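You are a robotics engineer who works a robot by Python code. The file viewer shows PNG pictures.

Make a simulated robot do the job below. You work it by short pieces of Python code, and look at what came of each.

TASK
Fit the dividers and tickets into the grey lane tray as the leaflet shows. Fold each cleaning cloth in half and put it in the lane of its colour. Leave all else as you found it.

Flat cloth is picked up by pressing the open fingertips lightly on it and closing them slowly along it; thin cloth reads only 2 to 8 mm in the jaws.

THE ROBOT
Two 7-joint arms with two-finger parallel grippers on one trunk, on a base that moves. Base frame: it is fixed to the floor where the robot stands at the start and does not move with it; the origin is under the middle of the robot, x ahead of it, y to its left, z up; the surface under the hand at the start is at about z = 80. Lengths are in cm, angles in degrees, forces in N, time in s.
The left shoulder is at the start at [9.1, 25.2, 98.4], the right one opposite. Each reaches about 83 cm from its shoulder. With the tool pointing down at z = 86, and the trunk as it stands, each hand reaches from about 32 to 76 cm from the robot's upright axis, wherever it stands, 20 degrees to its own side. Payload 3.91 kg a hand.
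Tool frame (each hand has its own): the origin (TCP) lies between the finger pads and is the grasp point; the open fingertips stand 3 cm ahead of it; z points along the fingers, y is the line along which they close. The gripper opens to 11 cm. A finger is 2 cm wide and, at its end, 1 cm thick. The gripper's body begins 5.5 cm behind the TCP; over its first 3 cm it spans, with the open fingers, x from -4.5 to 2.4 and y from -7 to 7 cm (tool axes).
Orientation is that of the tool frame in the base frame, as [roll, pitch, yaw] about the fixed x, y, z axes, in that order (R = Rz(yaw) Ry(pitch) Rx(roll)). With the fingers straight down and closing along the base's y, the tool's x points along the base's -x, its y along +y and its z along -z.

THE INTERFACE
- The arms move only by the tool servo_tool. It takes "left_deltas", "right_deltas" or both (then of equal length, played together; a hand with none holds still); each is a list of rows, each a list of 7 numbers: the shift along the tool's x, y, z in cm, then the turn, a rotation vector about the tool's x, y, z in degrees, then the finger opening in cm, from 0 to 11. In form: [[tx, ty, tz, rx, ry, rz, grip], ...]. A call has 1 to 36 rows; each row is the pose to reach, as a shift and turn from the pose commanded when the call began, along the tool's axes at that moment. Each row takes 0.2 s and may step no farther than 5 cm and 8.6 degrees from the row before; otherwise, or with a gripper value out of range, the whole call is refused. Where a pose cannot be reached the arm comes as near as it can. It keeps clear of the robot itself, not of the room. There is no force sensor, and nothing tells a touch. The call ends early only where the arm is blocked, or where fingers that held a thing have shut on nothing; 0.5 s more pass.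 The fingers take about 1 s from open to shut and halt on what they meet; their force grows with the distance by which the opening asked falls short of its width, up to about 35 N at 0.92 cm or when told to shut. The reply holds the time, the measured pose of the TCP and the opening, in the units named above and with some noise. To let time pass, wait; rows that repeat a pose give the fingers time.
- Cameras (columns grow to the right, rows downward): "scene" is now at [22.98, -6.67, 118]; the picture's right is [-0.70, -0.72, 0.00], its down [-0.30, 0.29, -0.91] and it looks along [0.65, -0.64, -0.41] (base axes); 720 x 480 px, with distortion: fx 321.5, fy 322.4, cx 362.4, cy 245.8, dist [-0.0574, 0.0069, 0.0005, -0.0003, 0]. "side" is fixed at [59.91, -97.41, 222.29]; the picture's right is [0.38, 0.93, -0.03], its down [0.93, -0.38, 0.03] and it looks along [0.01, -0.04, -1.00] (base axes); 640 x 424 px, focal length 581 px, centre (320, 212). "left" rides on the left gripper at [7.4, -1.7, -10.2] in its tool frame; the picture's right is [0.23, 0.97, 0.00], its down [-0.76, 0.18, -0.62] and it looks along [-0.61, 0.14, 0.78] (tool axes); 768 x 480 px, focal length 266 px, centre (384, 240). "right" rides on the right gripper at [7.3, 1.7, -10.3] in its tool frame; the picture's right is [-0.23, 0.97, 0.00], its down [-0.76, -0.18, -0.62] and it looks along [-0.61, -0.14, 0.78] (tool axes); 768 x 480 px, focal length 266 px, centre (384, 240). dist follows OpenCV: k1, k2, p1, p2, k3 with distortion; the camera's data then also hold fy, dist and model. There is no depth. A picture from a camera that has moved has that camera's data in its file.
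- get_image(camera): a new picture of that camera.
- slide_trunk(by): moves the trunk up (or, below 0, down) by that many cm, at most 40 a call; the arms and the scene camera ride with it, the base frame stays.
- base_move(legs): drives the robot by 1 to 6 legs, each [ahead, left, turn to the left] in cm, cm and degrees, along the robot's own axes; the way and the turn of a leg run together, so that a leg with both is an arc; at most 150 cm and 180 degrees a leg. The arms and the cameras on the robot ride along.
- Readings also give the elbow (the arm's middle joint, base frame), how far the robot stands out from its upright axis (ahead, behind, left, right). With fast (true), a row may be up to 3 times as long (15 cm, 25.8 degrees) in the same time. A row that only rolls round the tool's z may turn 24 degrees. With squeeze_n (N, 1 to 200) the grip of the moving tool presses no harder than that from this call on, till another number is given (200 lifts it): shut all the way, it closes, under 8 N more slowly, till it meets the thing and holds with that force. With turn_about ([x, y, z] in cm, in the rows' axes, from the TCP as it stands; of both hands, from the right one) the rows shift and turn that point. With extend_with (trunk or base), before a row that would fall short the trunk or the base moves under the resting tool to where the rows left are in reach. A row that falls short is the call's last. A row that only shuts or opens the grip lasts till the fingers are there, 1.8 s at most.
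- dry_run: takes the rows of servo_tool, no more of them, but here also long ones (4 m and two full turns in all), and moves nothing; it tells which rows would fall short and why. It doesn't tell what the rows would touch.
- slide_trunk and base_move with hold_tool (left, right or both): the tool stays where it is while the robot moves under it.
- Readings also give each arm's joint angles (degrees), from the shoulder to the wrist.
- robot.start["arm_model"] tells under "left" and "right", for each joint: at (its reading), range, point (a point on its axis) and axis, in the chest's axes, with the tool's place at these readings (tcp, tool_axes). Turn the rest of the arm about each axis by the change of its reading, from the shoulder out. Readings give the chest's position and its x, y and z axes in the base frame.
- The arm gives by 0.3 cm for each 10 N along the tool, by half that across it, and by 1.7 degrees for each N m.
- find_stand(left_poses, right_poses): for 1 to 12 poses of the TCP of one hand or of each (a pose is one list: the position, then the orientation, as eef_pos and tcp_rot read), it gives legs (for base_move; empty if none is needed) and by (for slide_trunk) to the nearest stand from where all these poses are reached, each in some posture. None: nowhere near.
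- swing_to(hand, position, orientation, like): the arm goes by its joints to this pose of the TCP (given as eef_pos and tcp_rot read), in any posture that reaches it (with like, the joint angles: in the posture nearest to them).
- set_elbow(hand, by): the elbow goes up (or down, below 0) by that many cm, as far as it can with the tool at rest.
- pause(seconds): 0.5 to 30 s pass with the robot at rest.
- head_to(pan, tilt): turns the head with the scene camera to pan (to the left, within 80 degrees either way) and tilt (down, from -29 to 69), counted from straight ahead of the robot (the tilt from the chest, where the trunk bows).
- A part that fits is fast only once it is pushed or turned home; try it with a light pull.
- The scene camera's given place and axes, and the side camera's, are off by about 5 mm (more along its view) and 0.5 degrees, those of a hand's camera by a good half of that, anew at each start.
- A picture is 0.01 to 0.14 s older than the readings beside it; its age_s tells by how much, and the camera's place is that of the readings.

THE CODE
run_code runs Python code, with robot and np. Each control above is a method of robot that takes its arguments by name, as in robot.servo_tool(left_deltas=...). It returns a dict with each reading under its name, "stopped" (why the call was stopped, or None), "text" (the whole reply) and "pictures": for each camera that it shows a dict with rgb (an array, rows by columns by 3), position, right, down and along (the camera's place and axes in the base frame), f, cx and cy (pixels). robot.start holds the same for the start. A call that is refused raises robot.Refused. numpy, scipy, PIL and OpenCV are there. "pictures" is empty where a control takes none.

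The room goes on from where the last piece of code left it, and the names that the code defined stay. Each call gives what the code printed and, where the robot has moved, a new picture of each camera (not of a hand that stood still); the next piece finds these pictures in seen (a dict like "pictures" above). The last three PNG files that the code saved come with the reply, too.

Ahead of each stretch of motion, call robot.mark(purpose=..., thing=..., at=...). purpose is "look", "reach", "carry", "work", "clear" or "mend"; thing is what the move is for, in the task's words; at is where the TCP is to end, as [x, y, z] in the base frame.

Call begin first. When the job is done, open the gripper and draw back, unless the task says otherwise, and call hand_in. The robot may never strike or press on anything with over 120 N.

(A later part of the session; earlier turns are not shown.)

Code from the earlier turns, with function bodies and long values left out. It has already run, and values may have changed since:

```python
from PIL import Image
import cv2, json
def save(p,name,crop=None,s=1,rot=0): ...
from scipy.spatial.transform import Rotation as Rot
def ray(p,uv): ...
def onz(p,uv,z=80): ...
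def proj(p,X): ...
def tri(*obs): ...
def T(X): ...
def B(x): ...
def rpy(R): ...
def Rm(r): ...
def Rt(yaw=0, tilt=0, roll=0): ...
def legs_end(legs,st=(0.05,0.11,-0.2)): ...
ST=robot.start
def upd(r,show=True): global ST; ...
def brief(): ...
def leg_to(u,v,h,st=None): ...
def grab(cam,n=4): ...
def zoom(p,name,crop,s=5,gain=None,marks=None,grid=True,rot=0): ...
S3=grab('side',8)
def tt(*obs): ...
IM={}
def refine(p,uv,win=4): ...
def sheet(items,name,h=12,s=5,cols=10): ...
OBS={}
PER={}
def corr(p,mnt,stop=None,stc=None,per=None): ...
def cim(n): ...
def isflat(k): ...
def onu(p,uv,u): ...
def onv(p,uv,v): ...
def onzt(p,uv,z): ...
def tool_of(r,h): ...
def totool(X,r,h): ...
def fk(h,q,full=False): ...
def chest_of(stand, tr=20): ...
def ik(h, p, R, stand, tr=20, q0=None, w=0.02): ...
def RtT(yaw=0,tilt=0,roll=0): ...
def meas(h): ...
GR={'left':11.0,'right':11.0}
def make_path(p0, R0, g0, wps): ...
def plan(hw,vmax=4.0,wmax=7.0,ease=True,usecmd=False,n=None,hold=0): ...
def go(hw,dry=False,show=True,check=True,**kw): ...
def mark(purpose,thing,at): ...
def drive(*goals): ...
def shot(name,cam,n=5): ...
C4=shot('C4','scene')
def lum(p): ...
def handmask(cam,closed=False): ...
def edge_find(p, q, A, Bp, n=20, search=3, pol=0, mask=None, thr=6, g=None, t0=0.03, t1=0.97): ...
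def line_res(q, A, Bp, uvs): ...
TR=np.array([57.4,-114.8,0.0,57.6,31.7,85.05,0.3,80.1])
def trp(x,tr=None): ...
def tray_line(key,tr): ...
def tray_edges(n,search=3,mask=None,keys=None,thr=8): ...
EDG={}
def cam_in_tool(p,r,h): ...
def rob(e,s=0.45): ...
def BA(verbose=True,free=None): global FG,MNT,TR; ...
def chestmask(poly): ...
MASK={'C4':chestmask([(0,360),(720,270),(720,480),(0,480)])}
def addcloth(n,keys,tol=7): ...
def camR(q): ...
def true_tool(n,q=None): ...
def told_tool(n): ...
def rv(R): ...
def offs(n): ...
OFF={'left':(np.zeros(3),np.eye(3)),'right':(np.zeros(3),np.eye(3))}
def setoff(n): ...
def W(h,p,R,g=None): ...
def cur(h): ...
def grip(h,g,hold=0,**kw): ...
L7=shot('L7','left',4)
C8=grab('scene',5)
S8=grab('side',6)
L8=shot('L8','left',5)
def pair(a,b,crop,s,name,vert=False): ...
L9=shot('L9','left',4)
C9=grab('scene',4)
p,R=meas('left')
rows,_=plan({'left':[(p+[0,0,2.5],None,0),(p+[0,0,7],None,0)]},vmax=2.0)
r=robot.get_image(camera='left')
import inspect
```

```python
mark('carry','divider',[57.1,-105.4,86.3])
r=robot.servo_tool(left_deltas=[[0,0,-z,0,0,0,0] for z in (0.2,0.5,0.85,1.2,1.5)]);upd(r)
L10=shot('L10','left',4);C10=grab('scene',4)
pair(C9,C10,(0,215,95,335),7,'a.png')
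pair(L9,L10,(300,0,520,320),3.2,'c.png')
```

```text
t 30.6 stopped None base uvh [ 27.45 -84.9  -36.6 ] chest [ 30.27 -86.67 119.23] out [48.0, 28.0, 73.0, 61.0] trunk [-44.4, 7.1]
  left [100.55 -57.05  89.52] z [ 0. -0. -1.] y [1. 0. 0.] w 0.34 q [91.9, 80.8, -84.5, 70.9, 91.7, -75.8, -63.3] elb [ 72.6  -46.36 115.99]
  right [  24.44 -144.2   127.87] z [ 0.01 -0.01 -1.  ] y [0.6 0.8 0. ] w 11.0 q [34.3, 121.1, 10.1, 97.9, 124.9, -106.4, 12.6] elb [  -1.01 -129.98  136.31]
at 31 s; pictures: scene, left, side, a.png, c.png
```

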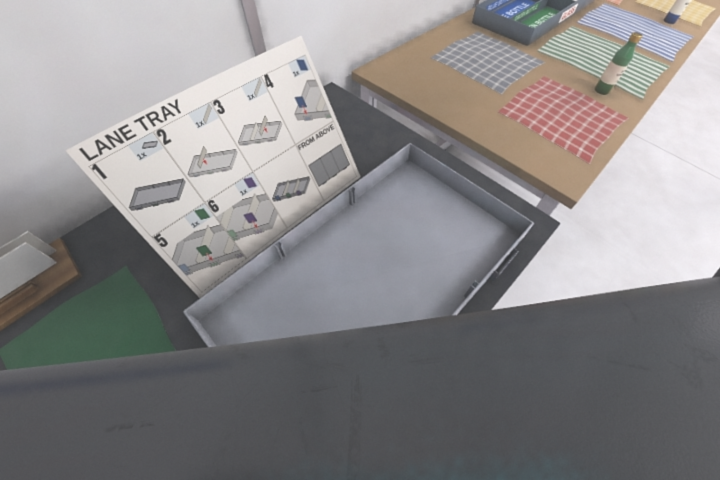

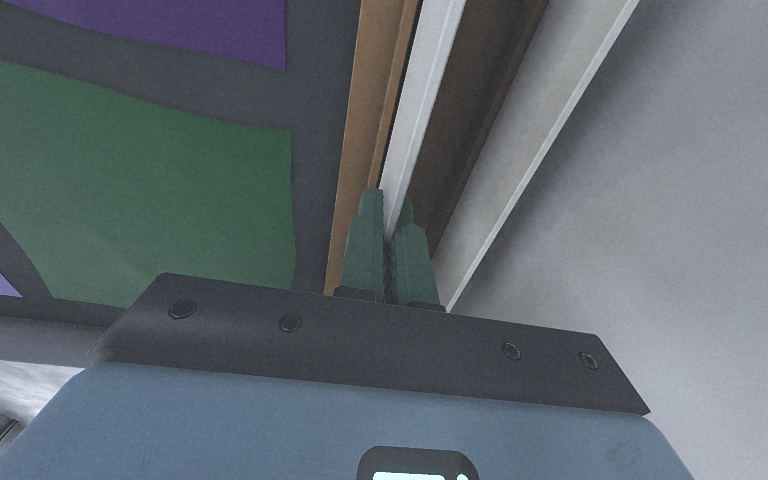

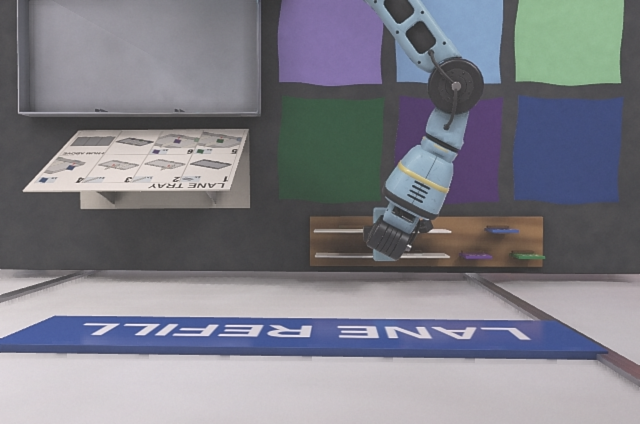

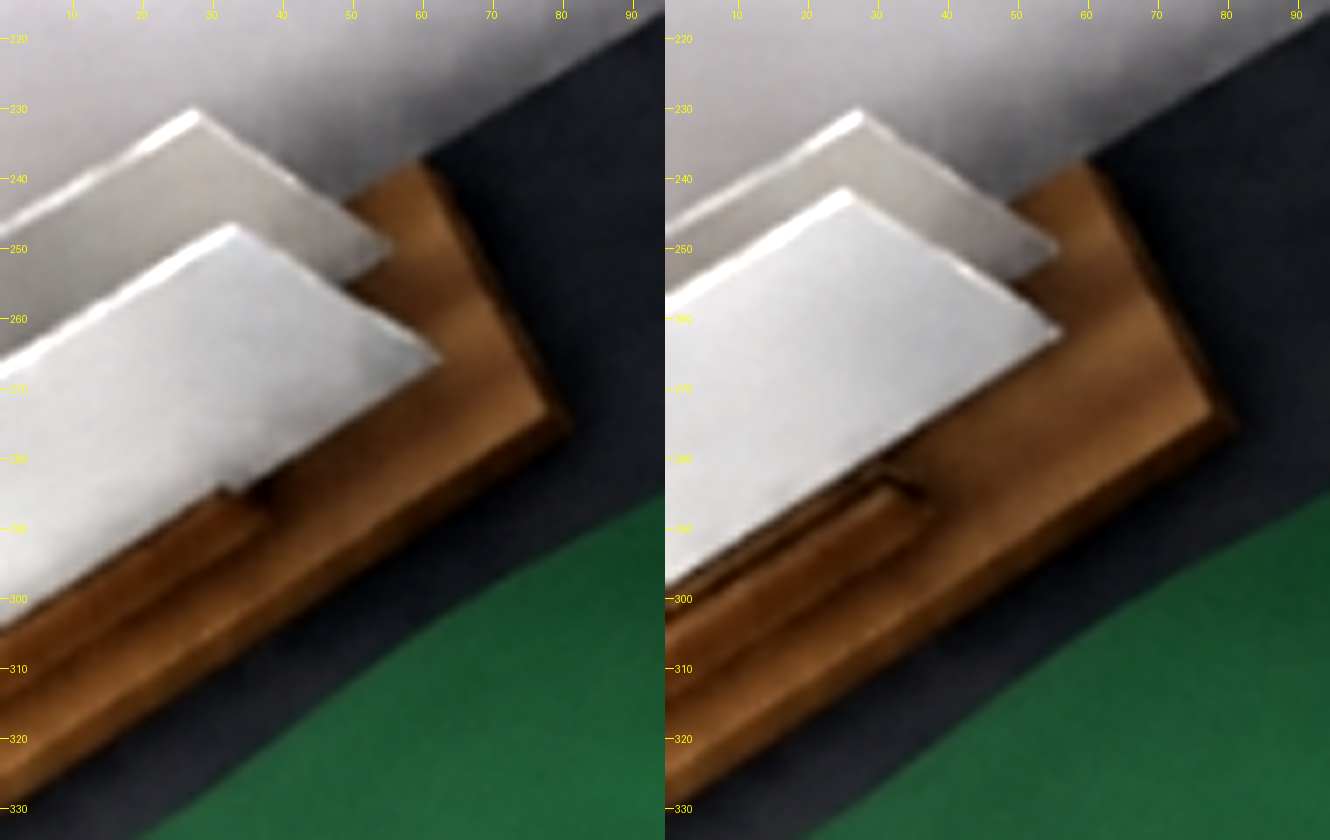

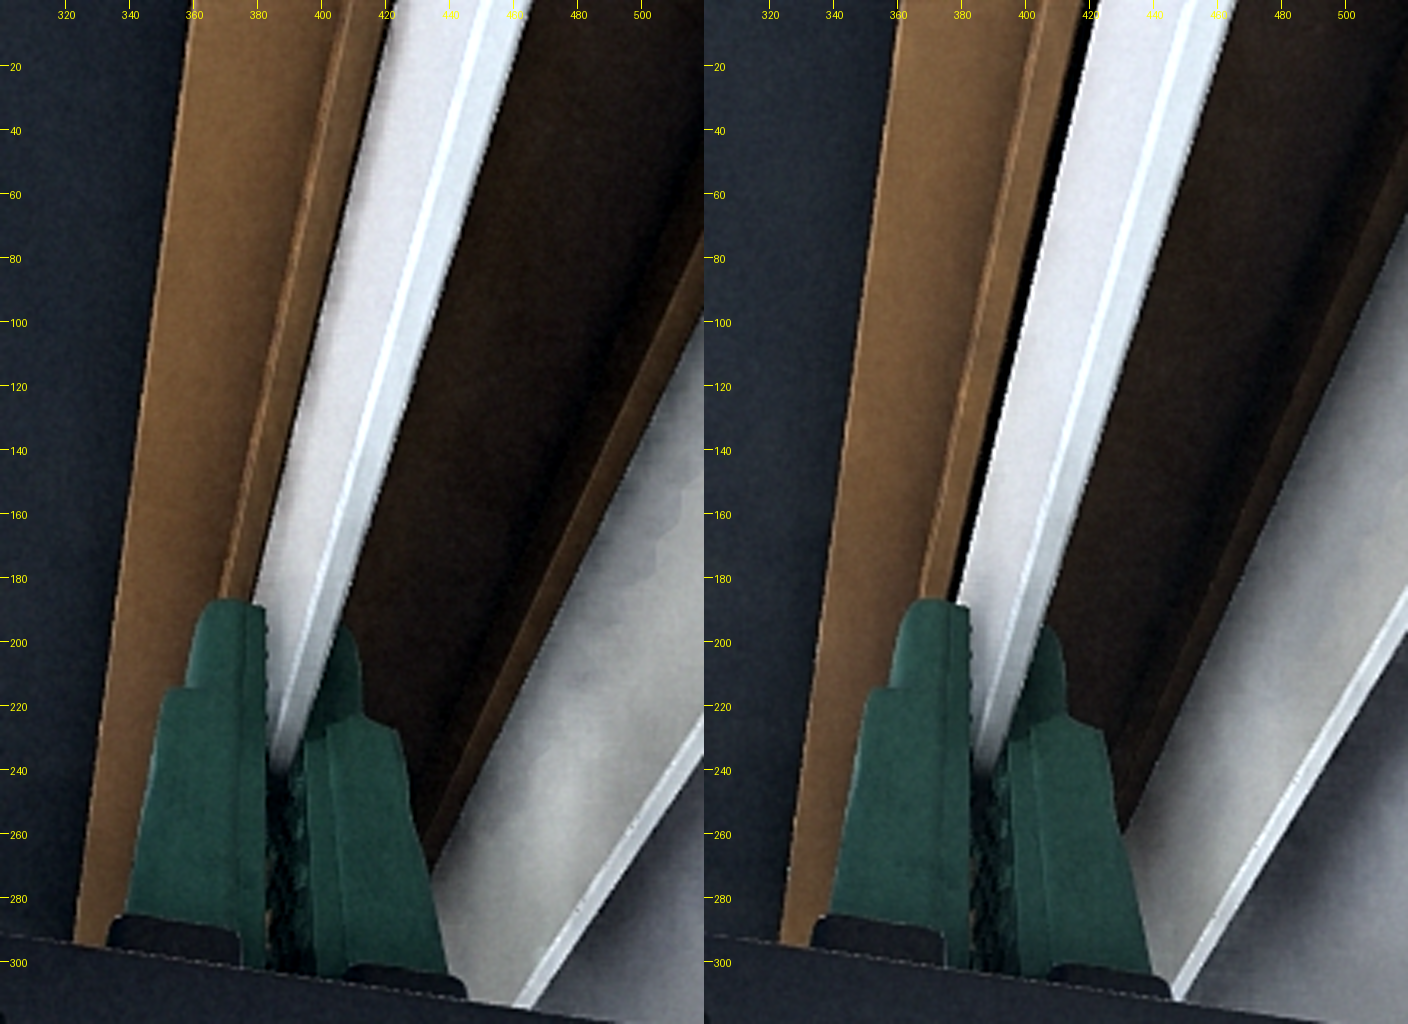

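```python
def ends(poses,h='left',L=15.5):
    Pp,Rq,_=poses[h];x,y,hd=ST['robot x, y, heading'];b=T([x,y,0]);a=np.radians(hd+22.6);M=np.array([[np.cos(a),np.sin(a)],[-np.sin(a),np.cos(a)]])
    for p,R in zip(Pp,Rq):
        n_,f_=p+L*R[:,0],p-L*R[:,0];print(p.round(0),'near(robot)',(M@(n_-b)[:2]).round(0),'far',f_.round(0),'leaflet u',round(76.2+(p[2]-6-80.4)*0.58,1))
w={'left':[W('left',[97.5,-57.2,94],RtT(-89.6),0),W('left',[77,-66,99],RtT(-76),0),W('left',[63.5,-89,100.5],RtT(-40),0),W('left',[57.1,-105.5,100.5],RtT(0.13),0)]}
ends(go(w,dry=True,vmax=3.0,wmax=5.5))
```

```text
28 rows: left hand would fall short: row 14, 15, 16, 17, 18, 19, 20 (row 14: joint 4 at its end (1 is at the shoulder); short by 1.7 cm and 2.0 degrees; another posture of the arm reaches the last pose; with extend_with the robot looks for a place from which the rows are in reach)
[100. -57.  90.] near(robot) [33. 78.] far [100. -73.  90.] leaflet u 78.3
[ 99. -57.  92.] near(robot) [32. 78.] far [ 99. -73.  92.] leaflet u 79.4
[ 98. -57.  94.] near(robot) [30. 77.] far [ 98. -73.  94.] leaflet u 80.6
[ 95. -57.  95.] near(robot) [29. 75.] far [ 96. -73.  95.] leaflet u 81.2
[ 93. -58.  96.] near(robot) [27. 73.] far [ 93. -73.  96.] leaflet u 81.7
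[ 90. -59.  97.] near(robot) [25. 70.] far [ 91. -74.  97.] leaflet u 82.2
[ 87. -60.  97.] near(robot) [23. 67.] far [ 88. -76.  97.] leaflet u 82.6
[ 84. -62.  98.] near(robot) [21. 63.] far [ 86. -77.  98.] leaflet u 82.9
[ 81. -63.  98.] near(robot) [19. 60.] far [ 84. -79.  98.] leaflet u 83.1
[ 78. -65.  99.] near(robot) [17. 57.] far [ 82. -80.  99.] leaflet u 83.3
[ 76. -67.  99.] near(robot) [16. 54.] far [ 80. -82.  99.] leaflet u 83.5
[ 75. -69.  99.] near(robot) [15. 50.] far [ 79. -83.  99.] leaflet u 83.7
[ 73. -71. 100.] near(robot) [15. 46.] far [ 78. -85. 100.] leaflet u 83.8
[ 71. -74. 100.] near(robot) [15. 42.] far [ 78. -88. 100.] leaflet u 83.9
[ 70. -76. 100.] near(robot) [14. 38.] far [ 77. -90. 100.] leaflet u 84.1
[ 68. -79. 100.] near(robot) [15. 34.] far [ 77. -92. 100.] leaflet u 84.2
[ 67. -82. 100.] near(robot) [15. 29.] far [ 76. -94. 100.] leaflet u 84.2
[ 65. -85. 100.] near(robot) [15. 25.] far [ 76. -96. 100.] leaflet u 84.3
[ 64. -88. 100.] near(robot) [16. 21.] far [ 76. -98. 100.] leaflet u 84.3
[ 63. -90. 100.] near(robot) [16. 17.] far [  75. -100.  100.] leaflet u 84.3
[ 62. -93. 100.] near(robot) [17. 13.] far [  75. -101.  100.] leaflet u 84.3
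[ 61. -95. 100.] near(robot) [18. 10.] far [  75. -102.  100.] leaflet u 84.3
[ 60. -97. 100.] near(robot) [19.  6.] far [  74. -103.  100.] leaflet u 84.3
[ 59. -99. 100.] near(robot) [20.  2.] far [  74. -104.  100.] leaflet u 84.3
[  58. -102.  100.] near(robot) [21. -2.] far [  74. -104.  100.] leaflet u 84.3
[  58. -104.  100.] near(robot) [22. -5.] far [  73. -105.  100.] leaflet u 84.3
[  57. -105.  100.] near(robot) [23. -7.] far [  73. -105.  100.] leaflet u 84.3
[  57. -105.  100.] near(robot) [24. -8.] far [  73. -105.  100.] leaflet u 84.3
at 31 s; pictures: scene, side
```

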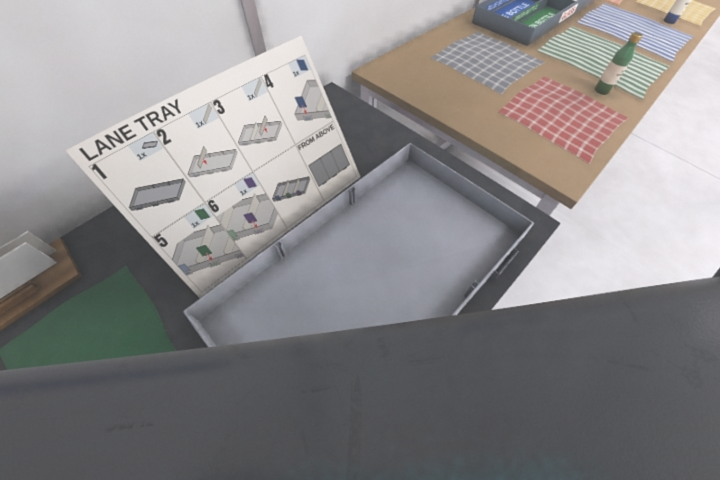

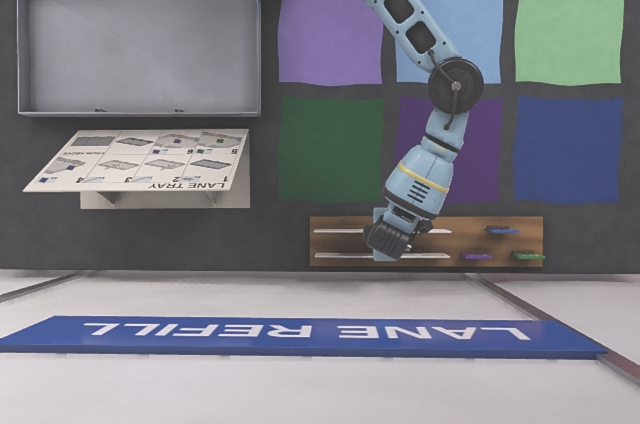

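```python
w={'left':[W('left',[97.5,-57.4,94.5],RtT(-89.6),0),W('left',[82,-68,103],RtT(-86),0),W('left',[73,-86,104],RtT(-65),0),W('left',[64,-99,103],RtT(-30),0),W('left',[57.1,-105.5,100.5],RtT(0.13),0)]}
ps=go(w,dry=True,vmax=3.0,wmax=6);ends(ps)
```

```text
29 rows: every row is in reach
[100. -57.  90.] near(robot) [33. 78.] far [100. -73.  90.] leaflet u 78.3
[ 99. -57.  92.] near(robot) [32. 78.] far [100. -73.  92.] leaflet u 79.3
[ 98. -57.  94.] near(robot) [31. 77.] far [ 98. -73.  94.] leaflet u 80.7
[ 96. -58.  96.] near(robot) [29. 75.] far [ 96. -73.  96.] leaflet u 81.7
[ 94. -59.  98.] near(robot) [28. 73.] far [ 94. -74.  98.] leaflet u 82.7
[ 91. -60.  99.] near(robot) [27. 70.] far [ 92. -76.  99.] leaflet u 83.6
[ 89. -62. 100.] near(robot) [26. 67.] far [ 89. -77. 100.] leaflet u 84.4
[ 86. -64. 102.] near(robot) [25. 64.] far [ 87. -79. 102.] leaflet u 85.0
[ 84. -66. 102.] near(robot) [24. 61.] far [ 85. -81. 102.] leaflet u 85.5
[ 82. -68. 103.] near(robot) [24. 58.] far [ 83. -83. 103.] leaflet u 85.8
[ 81. -70. 103.] near(robot) [23. 55.] far [ 82. -85. 103.] leaflet u 85.9
[ 79. -72. 103.] near(robot) [23. 52.] far [ 81. -88. 103.] leaflet u 86.0
[ 78. -75. 104.] near(robot) [23. 49.] far [ 81. -90. 104.] leaflet u 86.1
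[ 77. -78. 104.] near(robot) [24. 45.] far [ 81. -93. 104.] leaflet u 86.2
[ 76. -81. 104.] near(robot) [24. 41.] far [ 80. -96. 104.] leaflet u 86.3
[ 74. -84. 104.] near(robot) [24. 37.] far [ 80. -98. 104.] leaflet u 86.3
[ 73. -86. 104.] near(robot) [24. 33.] far [  80. -100.  104.] leaflet u 86.3
[ 71. -89. 104.] near(robot) [23. 29.] far [  79. -102.  104.] leaflet u 86.3
[ 70. -91. 104.] near(robot) [23. 25.] far [  79. -104.  104.] leaflet u 86.2
[ 68. -94. 104.] near(robot) [23. 20.] far [  79. -105.  104.] leaflet u 86.1
[ 67. -96. 103.] near(robot) [23. 16.] far [  79. -106.  103.] leaflet u 86.0
[ 65. -98. 103.] near(robot) [22. 12.] far [  78. -106.  103.] leaflet u 85.9
[ 64. -99. 103.] near(robot) [22.  8.] far [  77. -107.  103.] leaflet u 85.7
[  62. -101.  102.] near(robot) [23.  4.] far [  77. -107.  102.] leaflet u 85.5
[  61. -102.  102.] near(robot) [23.  1.] far [  76. -107.  102.] leaflet u 85.3
[  60. -104.  101.] near(robot) [23. -3.] far [  75. -106.  101.] leaflet u 84.9
[  58. -105.  101.] near(robot) [23. -6.] far [  74. -106.  101.] leaflet u 84.6
[  58. -105.  101.] near(robot) [24. -7.] far [  73. -105.  101.] leaflet u 84.4
[  57. -105.  100.] near(robot) [24. -8.] far [  73. -105.  100.] leaflet u 84.3
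at 31 s; pictures: scene, side
```

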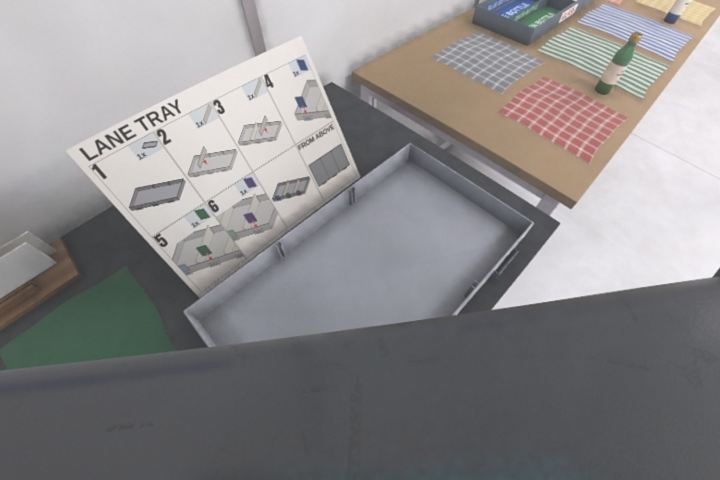

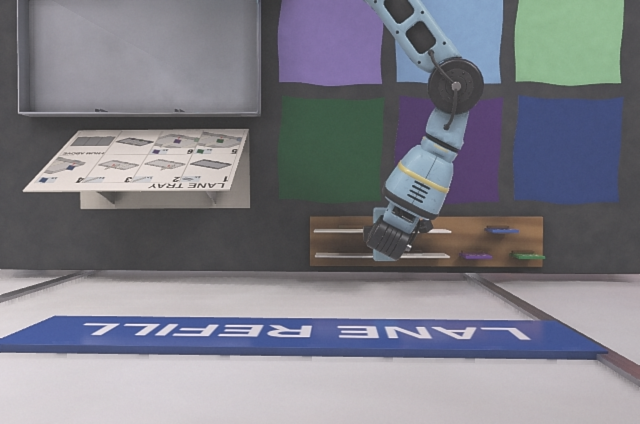

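```python
S10=grab('side',8);IM['S10']=(S10,'side',0);IM['C10']=(C10,'scene',2)
for n in('L9','L10'):
    PER[n]=PER['L7'].copy();addcloth(n,['dgNR','dgFL','dpFR'])
BA(False);setoff('L10');p10,R10=true_tool('L10');print(p10,rv(R10@RtT(-90).T))
s3=cim('S')
def endx(p,y0,y1,x0,x1):
    g=lum(p)[y0:y1].max(0);return g[x0:x1].round(0)
print(endx(S10,227,235,308,320),endx(S10,227,235,445,458));print(endx(S3,227,235,308,320),endx(S3,227,235,445,458))
go(w,vmax=3.0,wmax=6)
```

```text
dgNR [ 39.81 308.46] [ 39.64 308.37]
dgFL [284.6 137. ] [285.55 137.04]
dpFR [277.14  72.48] [277.59  73.3 ]
dgNR [ 53.2  297.11] [ 53.19 297.38]
dgFL [290.14 130.05] [290.3  130.42]
dpFR [283.97  69.26] [284.24  70.54]
left off [-0.19 -0.1   0.06] [ 0.06  0.12 -0.04]
[100.37 -57.14  89.58] [-0.04  0.12  0.16]
[ 59.  60.  93.  90.  89. 116. 184. 182. 187. 187. 185. 185.] [203. 204. 206. 214. 218. 221. 146. 109. 109. 110. 111. 110. 111.]
[ 64.  67. 115. 109. 107. 106. 119. 225. 228. 226. 225. 224.] [204. 206. 210. 217. 206. 116. 106. 106. 107. 108. 109. 110. 111.]
t 36.8 stopped None base uvh [ 27.45 -84.9  -36.6 ] chest [ 30.27 -86.69 119.23] out [44.0, 28.0, 38.0, 61.0] trunk [-44.4, 7.1]
  left [  57.2  -105.39  100.4 ] z [ 0.  0. -1.] y [-0.  1.  0.] w 0.34 q [107.0, 16.5, -83.9, 115.7, 88.1, -96.3, 135.7] elb [ 76.99 -81.9  116.19]
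  right [  24.43 -144.22  127.87] z [ 0.01 -0.01 -1.  ] y [0.6 0.8 0. ] w 11.0 q [34.3, 121.1, 10.1, 97.9, 124.9, -106.4, 12.6] elb [  -1.01 -129.98  136.31]
   left 29 rows; err [-0.08 -0.02  0.  ] [ 0.08  0.1  -0.21]
at 37 s; pictures: scene, left, side
```

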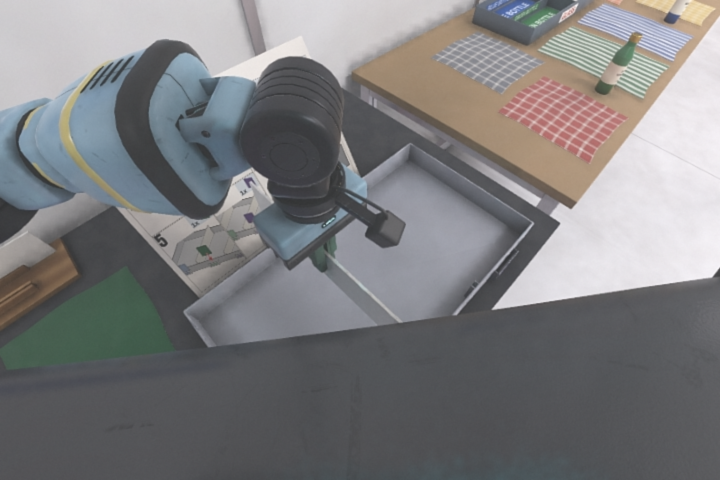

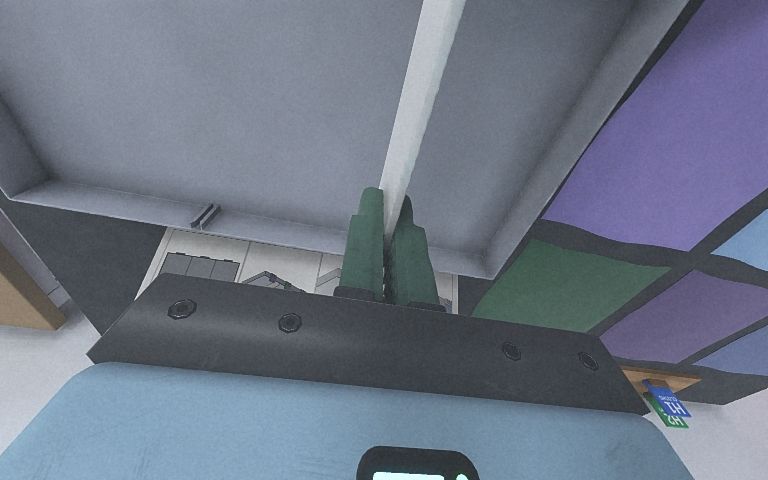

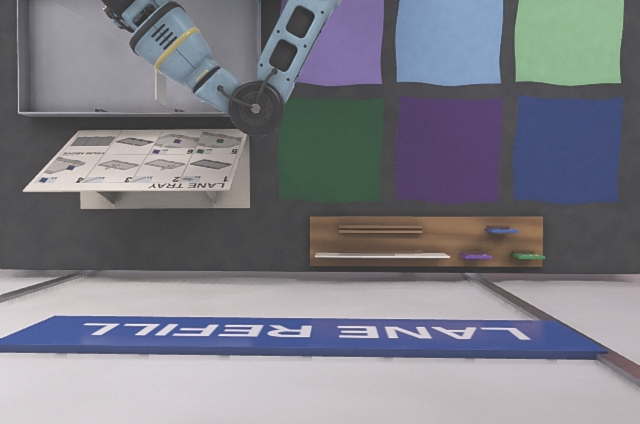

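```python
L11=shot('L11','left',8);C11=shot('C11','scene',6);R11=shot('R11','right',6);S11=shot('S11','side',6)
def closedmask(cam):
    m=np.zeros((480,768),np.uint8)
    if cam=='left':
        cv2.fillPoly(m,[np.array([(0,440),(80,352),(158,265),(328,282),(355,182),(376,180),(415,0),(473,0),(418,190),(452,305),(600,328),(660,410),(705,480),(0,480)])],1)
    return m
MASK['L11']=closedmask('left')
addcloth('L11',['dgNL','lpFL','lpFR','dgNR','dpNR','lbFR','dgFL','dpFR'])
BA(False)
EDG['L11']=tray_edges('L11',search=3,mask=MASK['L11'])
BA(True);setoff('L11');p11,R11_=true_tool('L11');print(p11,rv(R11_@RtT(0).T))
q=cim('L11')
zoom(L11,'a.png',(175,190,240,240),16,'auto')
zoom(L11,'b.png',(0,0,768,330),2,None,marks=np.vstack(list(EDG['L11'].values())))
```

```text
dgNL [670.48 267.56] [671.34 267.77]
lpFL [685.8  251.56] [687.87 251.25]
lpFR [539.94 219.36] [538.68 214.9 ]
dgNR [531.19 239.28] [531.67 237.74]
dpNR [691.15 269.76] [693.67 268.53]
lbFR [707.71 253.35] [709.79 253.09]
dgFL [566.23 349.17] [568.55 351.8 ]
dpFR [582.12 350.28] [577.4  353.38]
zt [np.float64(79.96117183691305)] TR [  57.17 -115.16    0.12   57.77   32.     84.76    0.36   79.89] FG [0.95 5.47 2.69]
{'scene': array([-0.4 , -0.11, -0.12, -0.05,  0.45, -0.86]), 'side': array([ 0.05, -0.01, -0.02, -0.17, -0.01,  0.19]), 'left': array([ 0.2 ,  0.05,  0.14,  0.04, -0.25,  0.41]), 'right': array([ 0.03,  0.  , -0.36,  0.03,  0.07, -0.43])}
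{0: array([0., 0., 0.]), 1: array([-0.22,  0.05, -0.01]), 2: array([-0.27,  0.  , -0.07])}
C0 [-0.03  0.01  0.01  0.03 -0.01 -0.01] pts 34 rms 0.28 [('dpFR', array([1.2, 0. ]))]
C2 [ 0.01 -0.01 -0.   -0.02  0.06 -0.  ] pts 18 rms 0.25 []
R0 [-0.02  0.01  0.23  0.06 -0.2  -0.32] pts 15 rms 0.28 []
L0 [ 0.05 -0.01 -0.01 -0.02  0.05 -0.02] pts 2 rms 0.22 []
S [ 0.  0.  0. -0. -0. -0.] pts 33 rms 0.20 [] Fin:24/0.07 Lbot:20/0.04 Lin:8/0.10 Rtop:24/0.04
C3 [-0.02  0.01  0.    0.01  0.   -0.  ] pts 25 rms 0.23 [] Ftop:27/0.06 Nbot:25/-0.11 Nin:30/0.17 Lbot:30/0.10 Lin:29/-0.22 Rtop:30/-0.03
L3 [ 0.13 -0.12 -0.09 -0.06  0.13  0.21] pts 19 rms 0.21 [] Ftop:25/-0.06 Lbot:21/0.10 Lin:19/-0.08
R3 [-0.09  0.08 -0.02 -0.01 -0.13 -0.33] pts 2 rms 0.44 [] Ftop:21/0.04 Nbot:26/0.02 Nin:27/0.05 Ltop:29/0.04 Rtop:30/-0.03
C4 [ 0.03 -0.02 -0.02 -0.02  0.    0.02] pts 3 rms 0.23 [] Ftop:30/-0.02 Nbot:11/-0.03 Nin:12/0.01 Ltop:5/-0.00 Rtop:30/-0.01
L4 [ 0.13 -0.14  0.05 -0.    0.01  0.26] pts 5 rms 0.12 [] Ftop:27/-0.00 Ltop:3/-0.08 Rtop:23/0.08
R4 [ 0.03  0.18 -0.07 -0.05 -0.08 -0.02] Ftop:10/-0.01 Nbot:10/-0.10 Nin:14/0.07 Rtop:7/-0.00
L5 [ 0.09  0.04  0.   -0.    0.06  0.01] pts 8 rms 0.18 []
L6 [ 0.   -0.03 -0.08 -0.05 -0.03  0.08] pts 3 rms 0.11 []
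L7 [-0.01 -0.01 -0.09 -0.05 -0.04  0.05] pts 3 rms 0.06 []
L9 [-0.   -0.01 -0.   -0.08  0.    0.05] pts 3 rms 0.19 []
L10 [ 0.02 -0.02 -0.04 -0.04  0.01  0.06] pts 3 rms 0.11 []
L11 [-0.2  -0.03  0.14  0.3   0.07 -0.04] pts 8 rms 1.87 [('lpFR', array([1.6, 2.8])), ('dgFL', array([-2.1, -2.5])), ('dpFR', array([ 5. , -2.9]))] Ftop:22/0.01 Ltop:26/-0.02
left [ 0.4  0.2 -0.  -0.2 -0.1 -0.8 -0.4  0.3]
right [-0.3  0.2 -0.3  0.1  0.3  0.2  0.4 -0.4]
left off [ 0.1   0.07 -0.03] [-0.19 -0.1   0.09]
[  57.3  -105.32  100.37] [-0.09 -0.1   0.09]
at 37 s; pictures: a.png, b.png
```

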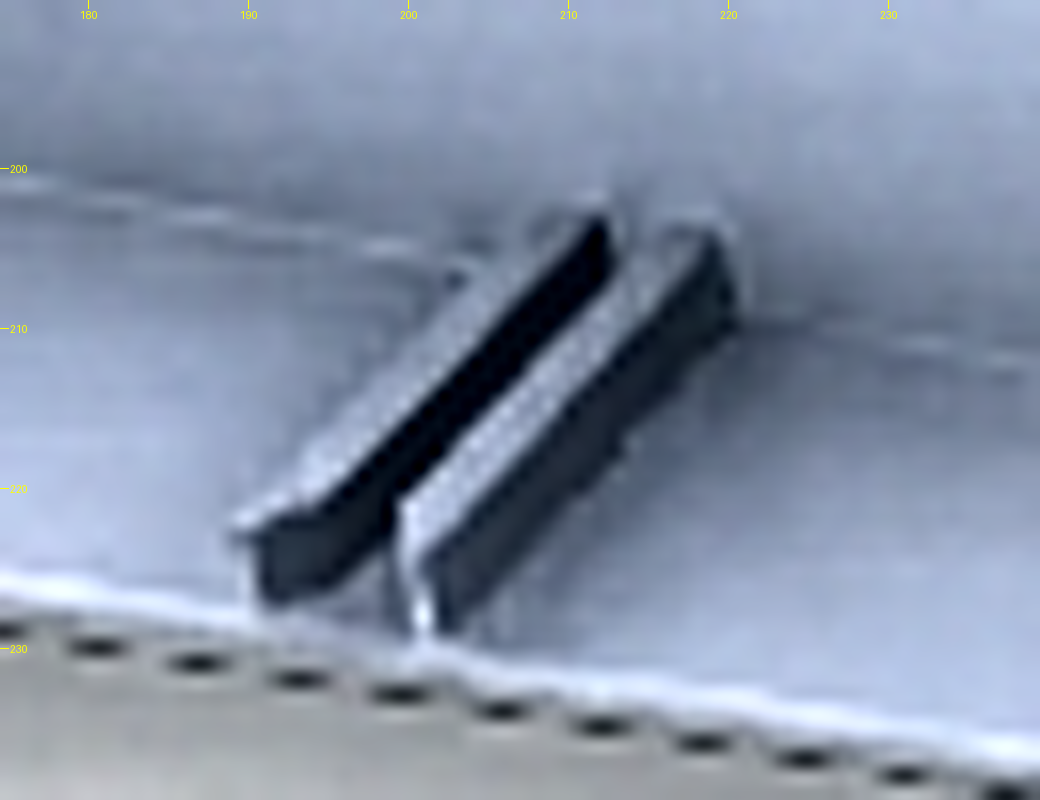

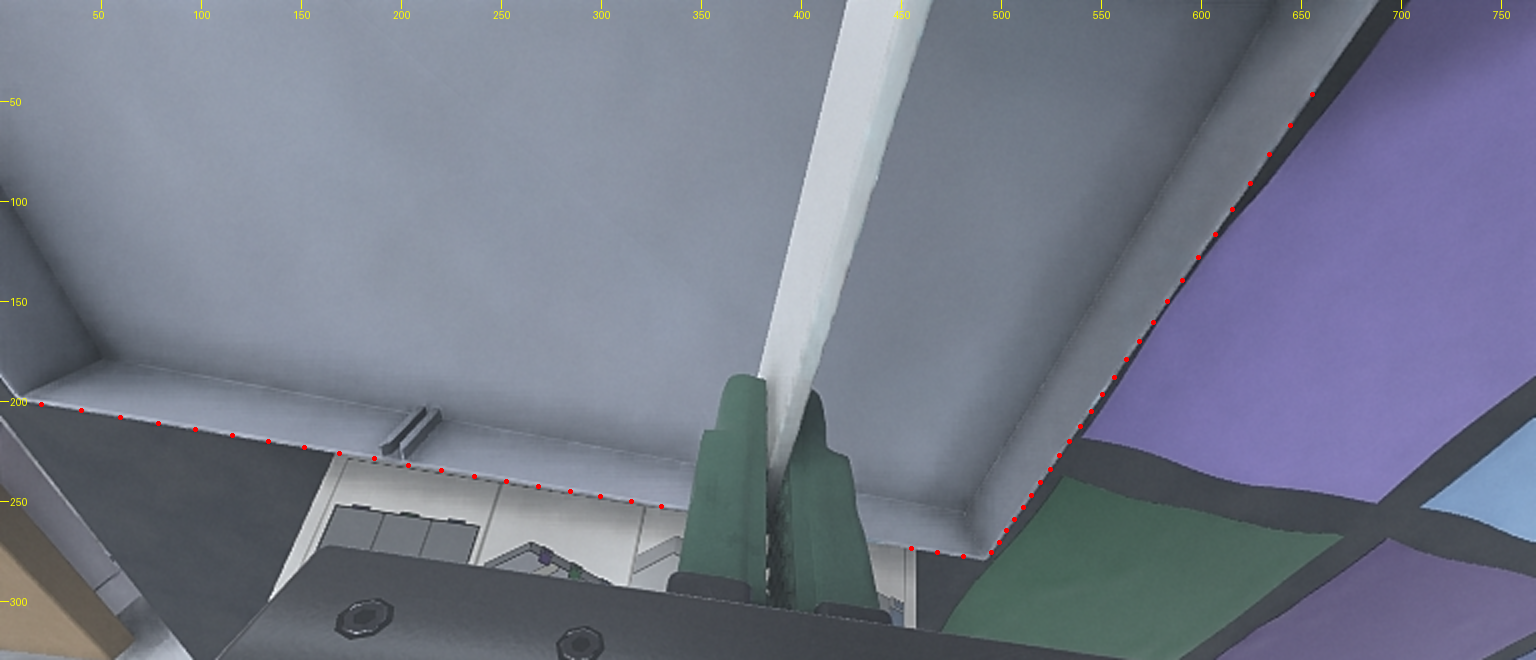

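```python
for k in('dgFL','dpFR','lpFR'): OBS.pop(('L11',k),None)
g=lum(L11)
EDG['L11'][('R','top')]=np.array([[9.3,199.3],[3.0,190.3]])
zoom(L11,'c.png',(0,170,60,215),14,'auto',marks=EDG['L11'][('R','top')])
BA(False);setoff('L11');p11,R11_=true_tool('L11');print(p11,rv(R11_@RtT(0).T),'TR',TR)
q=cim('L11')
def intray(X):
    c,s=np.cos(np.radians(TR[2])),np.sin(np.radians(TR[2]));d=np.array(X)-[TR[0],TR[1],0];return np.array([c*d[0]+s*d[1],-s*d[0]+c*d[1],d[2]])
for uv in [(190.2,222.8),(190.7,227.3),(200.5,224.8),(201.2,229.5)]: print('rib top',intray(onzt(q,uv,TR[5])))
for uv in [(212.3,202.5),(215.5,203.3),(219,203.5),(220.5,209.3),(208.5,202.3)]: print('rib foot',intray(onzt(q,uv,TR[7]+0.36)))
q=cim('L4')
for uv in [(451,101),(452,105.5),(458.3,98),(459.5,102),(339,152.5),(341,157),(344.5,150),(347.2,154.5)]: print('L4 rib top',intray(onzt(q,uv,TR[5])))
DV=dict(x=0.0,top=-0.9,L=30.95,H=6.95,pitch=0.0)
def divpts(p,R,dv=None):
    dv=dv or DV;out={}
    for e,sx in(('N',1),('F',-1)):
        for t,z in(('T',dv['top']),('B',dv['top']+dv['H'])):
            for s,y in(('l',0.2),('r',-0.2)):
                x=dv['x']+sx*dv['L']/2;out[e+t+s]=p+R@np.array([x,y,z+np.radians(dv['pitch'])*x])
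    return out
D=divpts(p11,R11_)
for n in('C11','R11','S11'):
    PER[n]={'C11':PER['C4'],'R11':PER['R4'],'S11':np.zeros(6)}[n].copy()
    print(n,{k:proj(cim(n),B(v)).round(1).tolist() for k,v in D.items() if k[2]=='l'})
zoom(S11,'a.png',(140,55,200,125),12,'auto',marks=[proj(cim('S11'),B(v)) for v in D.values()])
zoom(C11,'b.png',(235,170,295,240),12,'auto',marks=[proj(cim('C11'),B(v)) for v in D.values()])
```

```text
left off [-0.18 -0.04  0.19] [-0.31 -0.3  -0.09]
[  57.02 -105.43  100.59] [-0.21 -0.3  -0.09] TR [  57.21 -115.13    0.13   57.77   32.02   84.75    0.36   79.91]
rib top [ 14.93 -10.16  84.75]
rib top [ 15.62 -10.25  84.75]
rib top [14.97 -9.04 84.75]
rib top [15.69 -9.1  84.75]
rib foot [14.77 -9.83 80.27]
rib foot [14.8  -9.45 80.27]
rib foot [14.73 -9.   80.27]
rib foot [15.63 -8.95 80.27]
rib foot [ 14.84 -10.31  80.27]
L4 rib top [14.79  8.93 84.75]
L4 rib top [15.44  8.91 84.75]
L4 rib top [14.84 10.01 84.75]
L4 rib top [15.43 10.04 84.75]
L4 rib top [14.67 -9.97 84.75]
L4 rib top [ 15.47 -10.04  84.75]
L4 rib top [14.68 -8.93 84.75]
L4 rib top [15.52 -8.9  84.75]
C11 {'NTl': [418.2, 339.7], 'NBl': [409.7, 354.8], 'FTl': [249.2, 181.6], 'FBl': [262.1, 211.7]}
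R11 {'NTl': [855.0, -144.9], 'NBl': [761.6, -110.5], 'FTl': [869.9, 116.2], 'FBl': [803.4, 104.1]}
S11 {'NTl': [155.8, -52.1], 'NBl': [165.6, -38.3], 'FTl': [155.5, 98.0], 'FBl': [165.3, 103.5]}
at 37 s; pictures: c.png, a.png, b.png
```

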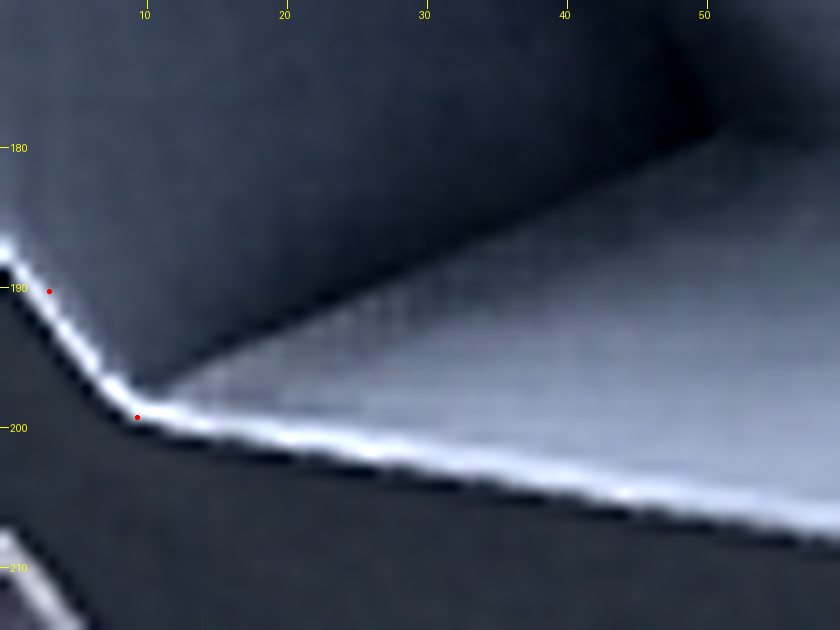

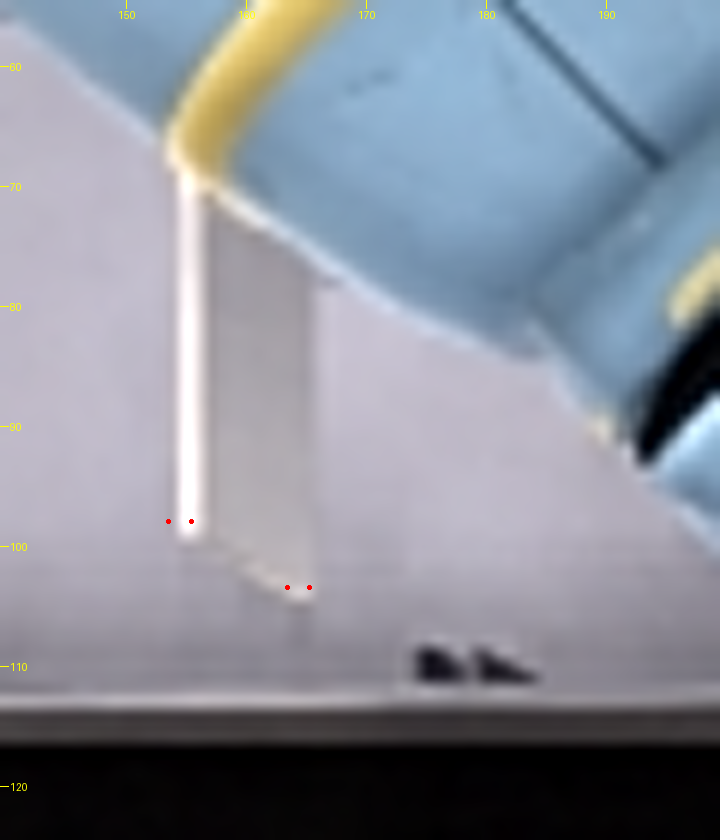

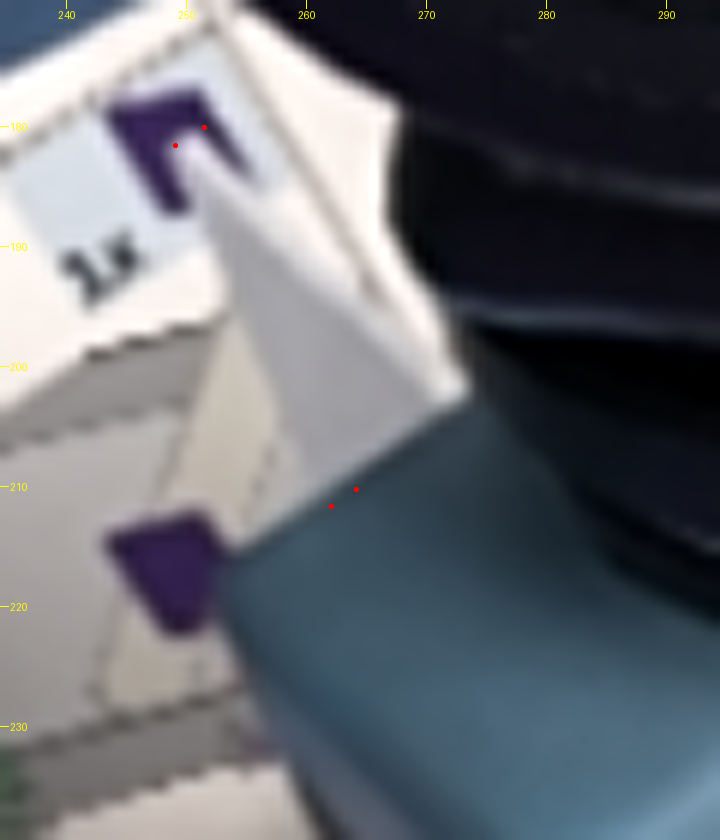

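```python
EDG['L11'][('R','top')]=np.array([[8.5,199.4],[2.2,191.3]])
BA(False);setoff('L11');p11,R11_=true_tool('L11');print(p11,rv(R11_@RtT(0).T),'TR',TR)
print('far end by side cam',onzt(cim('S11'),(155.4,99.3),p11[2]+0.9),onzt(cim('S11'),(165.5,104.8),p11[2]-6.05))
OFF['left']=(np.array([-0.03,0.02,0.08]),Rot.from_rotvec(np.radians([-0.15,-0.1,0])).as_matrix())
tgt=trp([0,9.5,91.35]);print(tgt)
go({'left':[W('left',tgt,RtT(TR[2]),0)]},vmax=2.5)
L12=shot('L12','left',6);C12=shot('C12','scene',6);R12=shot('R12','right',6);S12=shot('S12','side',8)
for n in('C12','R12','S12'): PER[n]=PER[n[0]+'11'].copy()
D=divpts(*cur('left'))
for n in('C12','R12','S12'): print(n,{k:proj(cim(n),B(v)).round(1).tolist() for k,v in D.items() if k[2]=='l'})
zoom(S12,'a.png',(150,80,205,125),16,'auto',marks=[proj(cim('S12'),B(v)) for v in D.values()])
zoom(C12,'b.png',(250,195,310,270),12,'auto',marks=[proj(cim('C12'),B(v)) for v in D.values()])
zoom(R12,'c.png',(690,50,768,130),11,'auto',marks=[proj(cim('R12'),B(v)) for v in D.values()])
```

```text
left off [-0.15 -0.02  0.15] [-0.29 -0.29 -0.07]
[  57.05 -105.41  100.55] [-0.19 -0.29 -0.07] TR [  57.2  -115.13    0.13   57.77   32.02   84.75    0.36   79.91]
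far end by side cam [  72.74 -105.31  101.45] [  72.79 -105.26   94.5 ]
[  57.18 -105.63   91.35]
t 38.4 stopped None base uvh [ 27.45 -84.9  -36.6 ] chest [ 30.28 -86.68 119.21] out [44.0, 28.0, 37.0, 61.0] trunk [-44.4, 7.1]
  left [  57.3  -105.61   91.19] z [ 0.  0. -1.] y [-0.01  1.   -0.  ] w 0.34 q [99.0, 16.6, -92.3, 113.3, 76.5, -89.5, 134.2] elb [ 76.45 -81.38 111.19]
  right [  24.43 -144.2   127.88] z [ 0.01 -0.01 -1.  ] y [0.6 0.8 0. ] w 11.0 q [34.3, 121.1, 10.1, 97.9, 124.9, -106.4, 12.6] elb [  -1.01 -129.98  136.31]
   left 6 rows; err [ 0.08  0.04 -0.08] [-0.15 -0.2   0.27]
C12 {'NTl': [407.6, 356.4], 'NBl': [402.0, 366.9], 'FTl': [265.2, 219.9], 'FBl': [274.9, 242.3]}
R12 {'NTl': [735.2, -97.1], 'NBl': [680.6, -77.7], 'FTl': [784.7, 101.5], 'FBl': [738.6, 92.9]}
S12 {'NTl': [167.5, -33.1], 'NBl': [176.1, -21.3], 'FTl': [168.4, 106.2], 'FBl': [176.9, 110.8]}
at 38 s; pictures: scene, left, side, a.png, b.png, c.png
```

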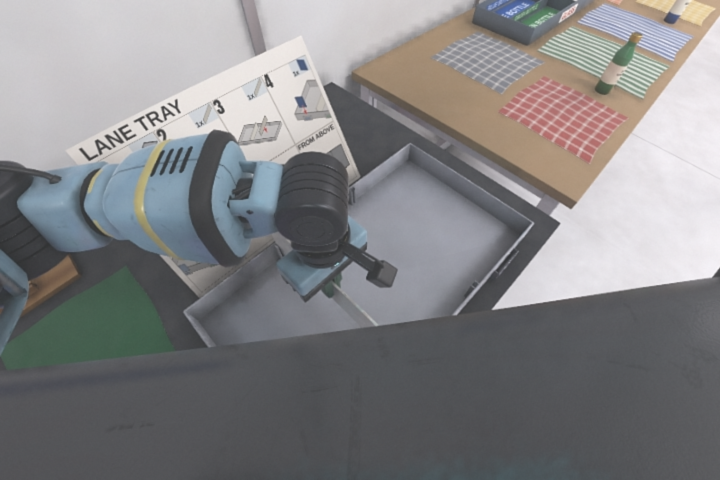

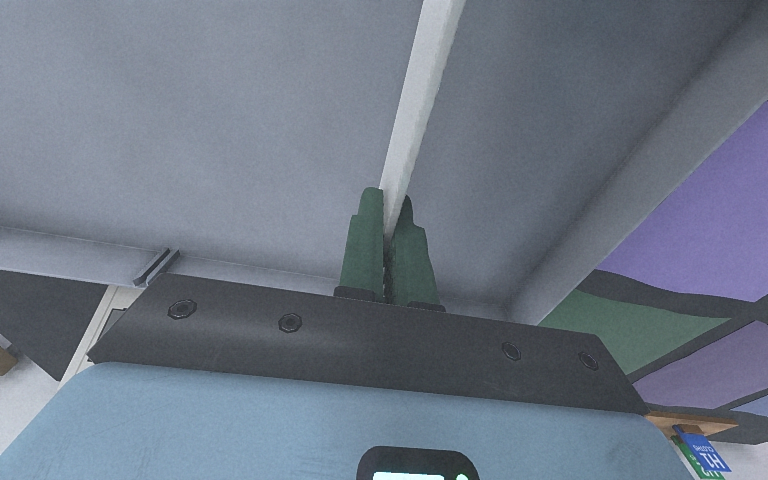

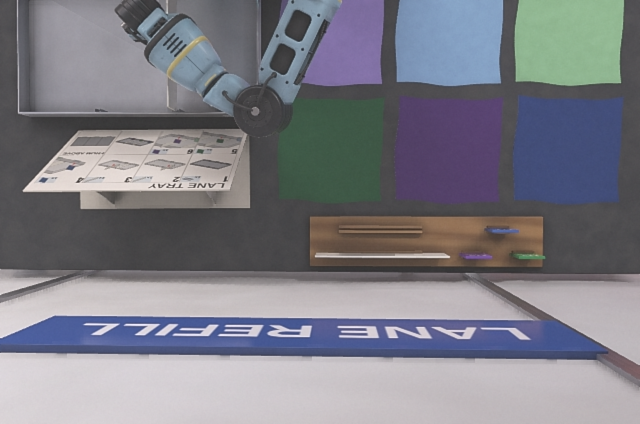

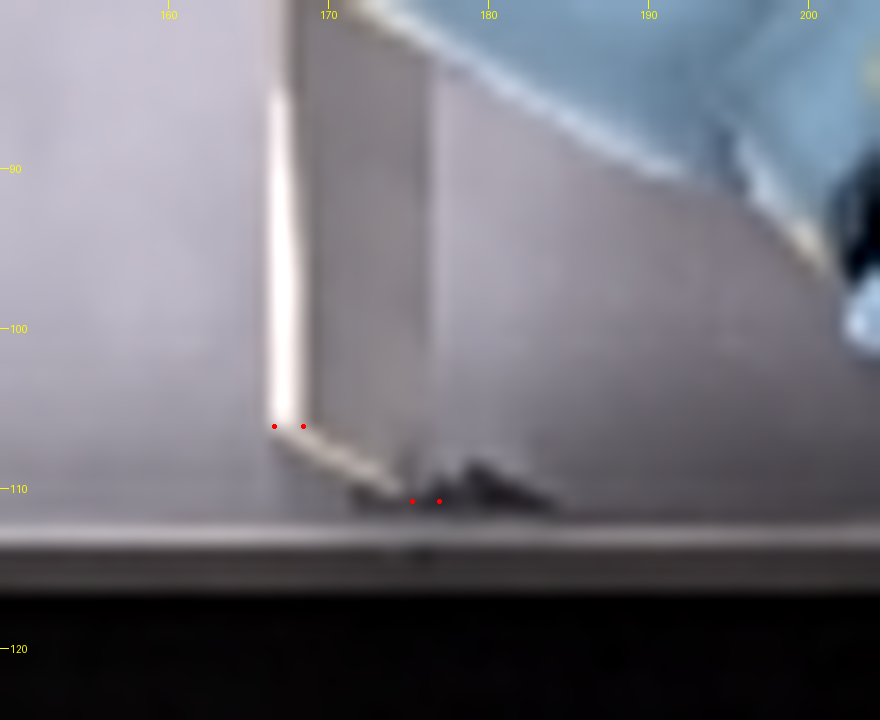

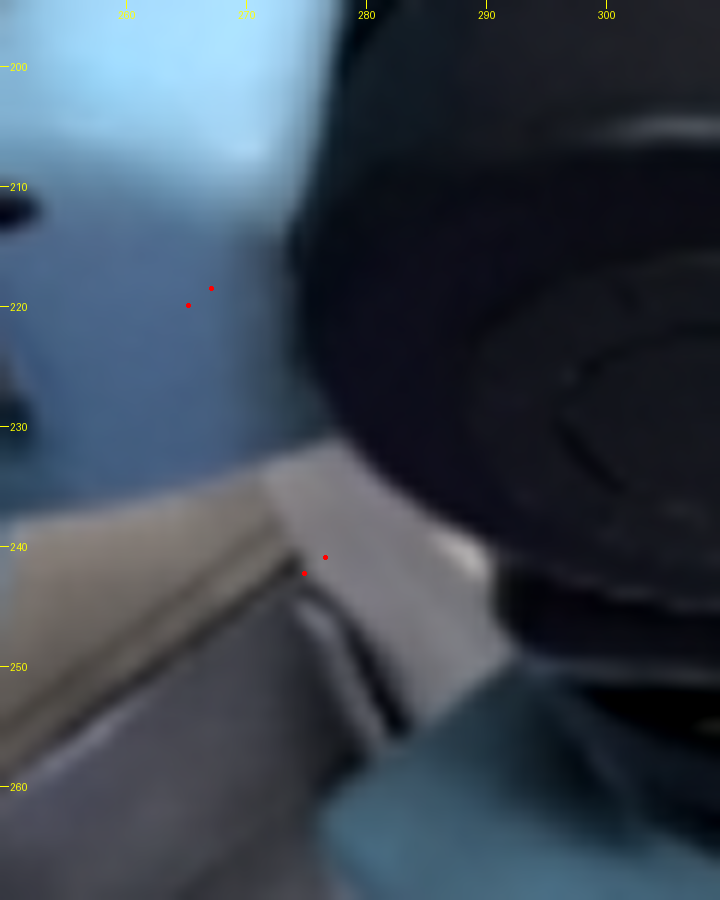

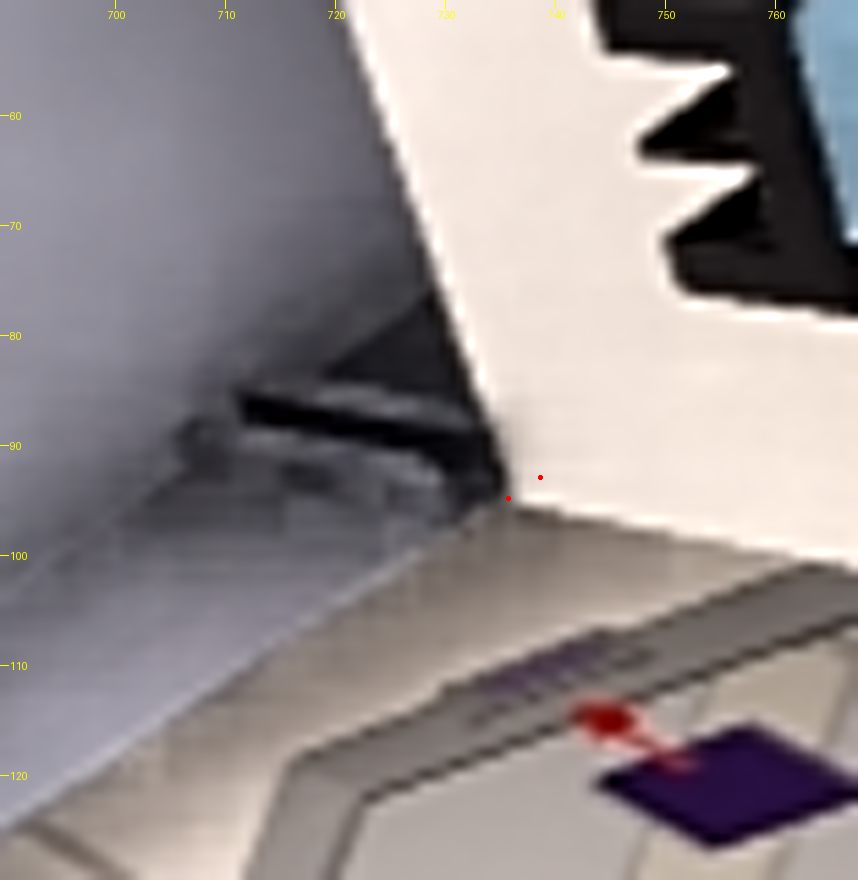

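```python
mark('work','divider',[57.15,-105.63,86.3])
go({'left':[W('left',trp([-0.04,9.5,90.9]),RtT(TR[2]),0),W('left',trp([-0.04,9.5,89.8]),RtT(TR[2]),0)]},n=4)
L13=shot('L13','left',4);C13=shot('C13','scene',4);R13=shot('R13','right',4);S13=shot('S13','side',6)
for n in('C13','R13','S13'): PER[n]=PER[n[0]+'11'].copy()
D=divpts(*cur('left'))
pair(L12,L13,(340,0,500,260),4,'a.png')
zoom(C13,'b.png',(250,195,310,270),12,'auto',marks=[proj(cim('C13'),B(v)) for v in D.values()])
zoom(R13,'c.png',(690,50,768,130),11,'auto',marks=[proj(cim('R13'),B(v)) for v in D.values()])
```

```text
t 39.5 stopped None base uvh [ 27.45 -84.9  -36.6 ] chest [ 30.29 -86.66 119.21] out [44.0, 28.0, 37.0, 61.0] trunk [-44.4, 7.1]
  left [  57.15 -105.64   89.81] z [-0.    0.01 -1.  ] y [0.   1.   0.01] w 0.34 q [97.7, 16.2, -93.3, 112.1, 75.5, -88.8, 133.3] elb [ 76.15 -81.48 110.4 ]
  right [  24.45 -144.19  127.88] z [ 0.01 -0.01 -1.  ] y [0.6 0.8 0. ] w 11.0 q [34.3, 121.1, 10.1, 97.9, 124.9, -106.4, 12.6] elb [  -1.01 -129.98  136.31]
   left 4 rows; err [-0.02  0.01  0.09] [ 0.45  0.1  -0.13]
at 40 s; pictures: scene, left, side, a.png, b.png, c.png
```

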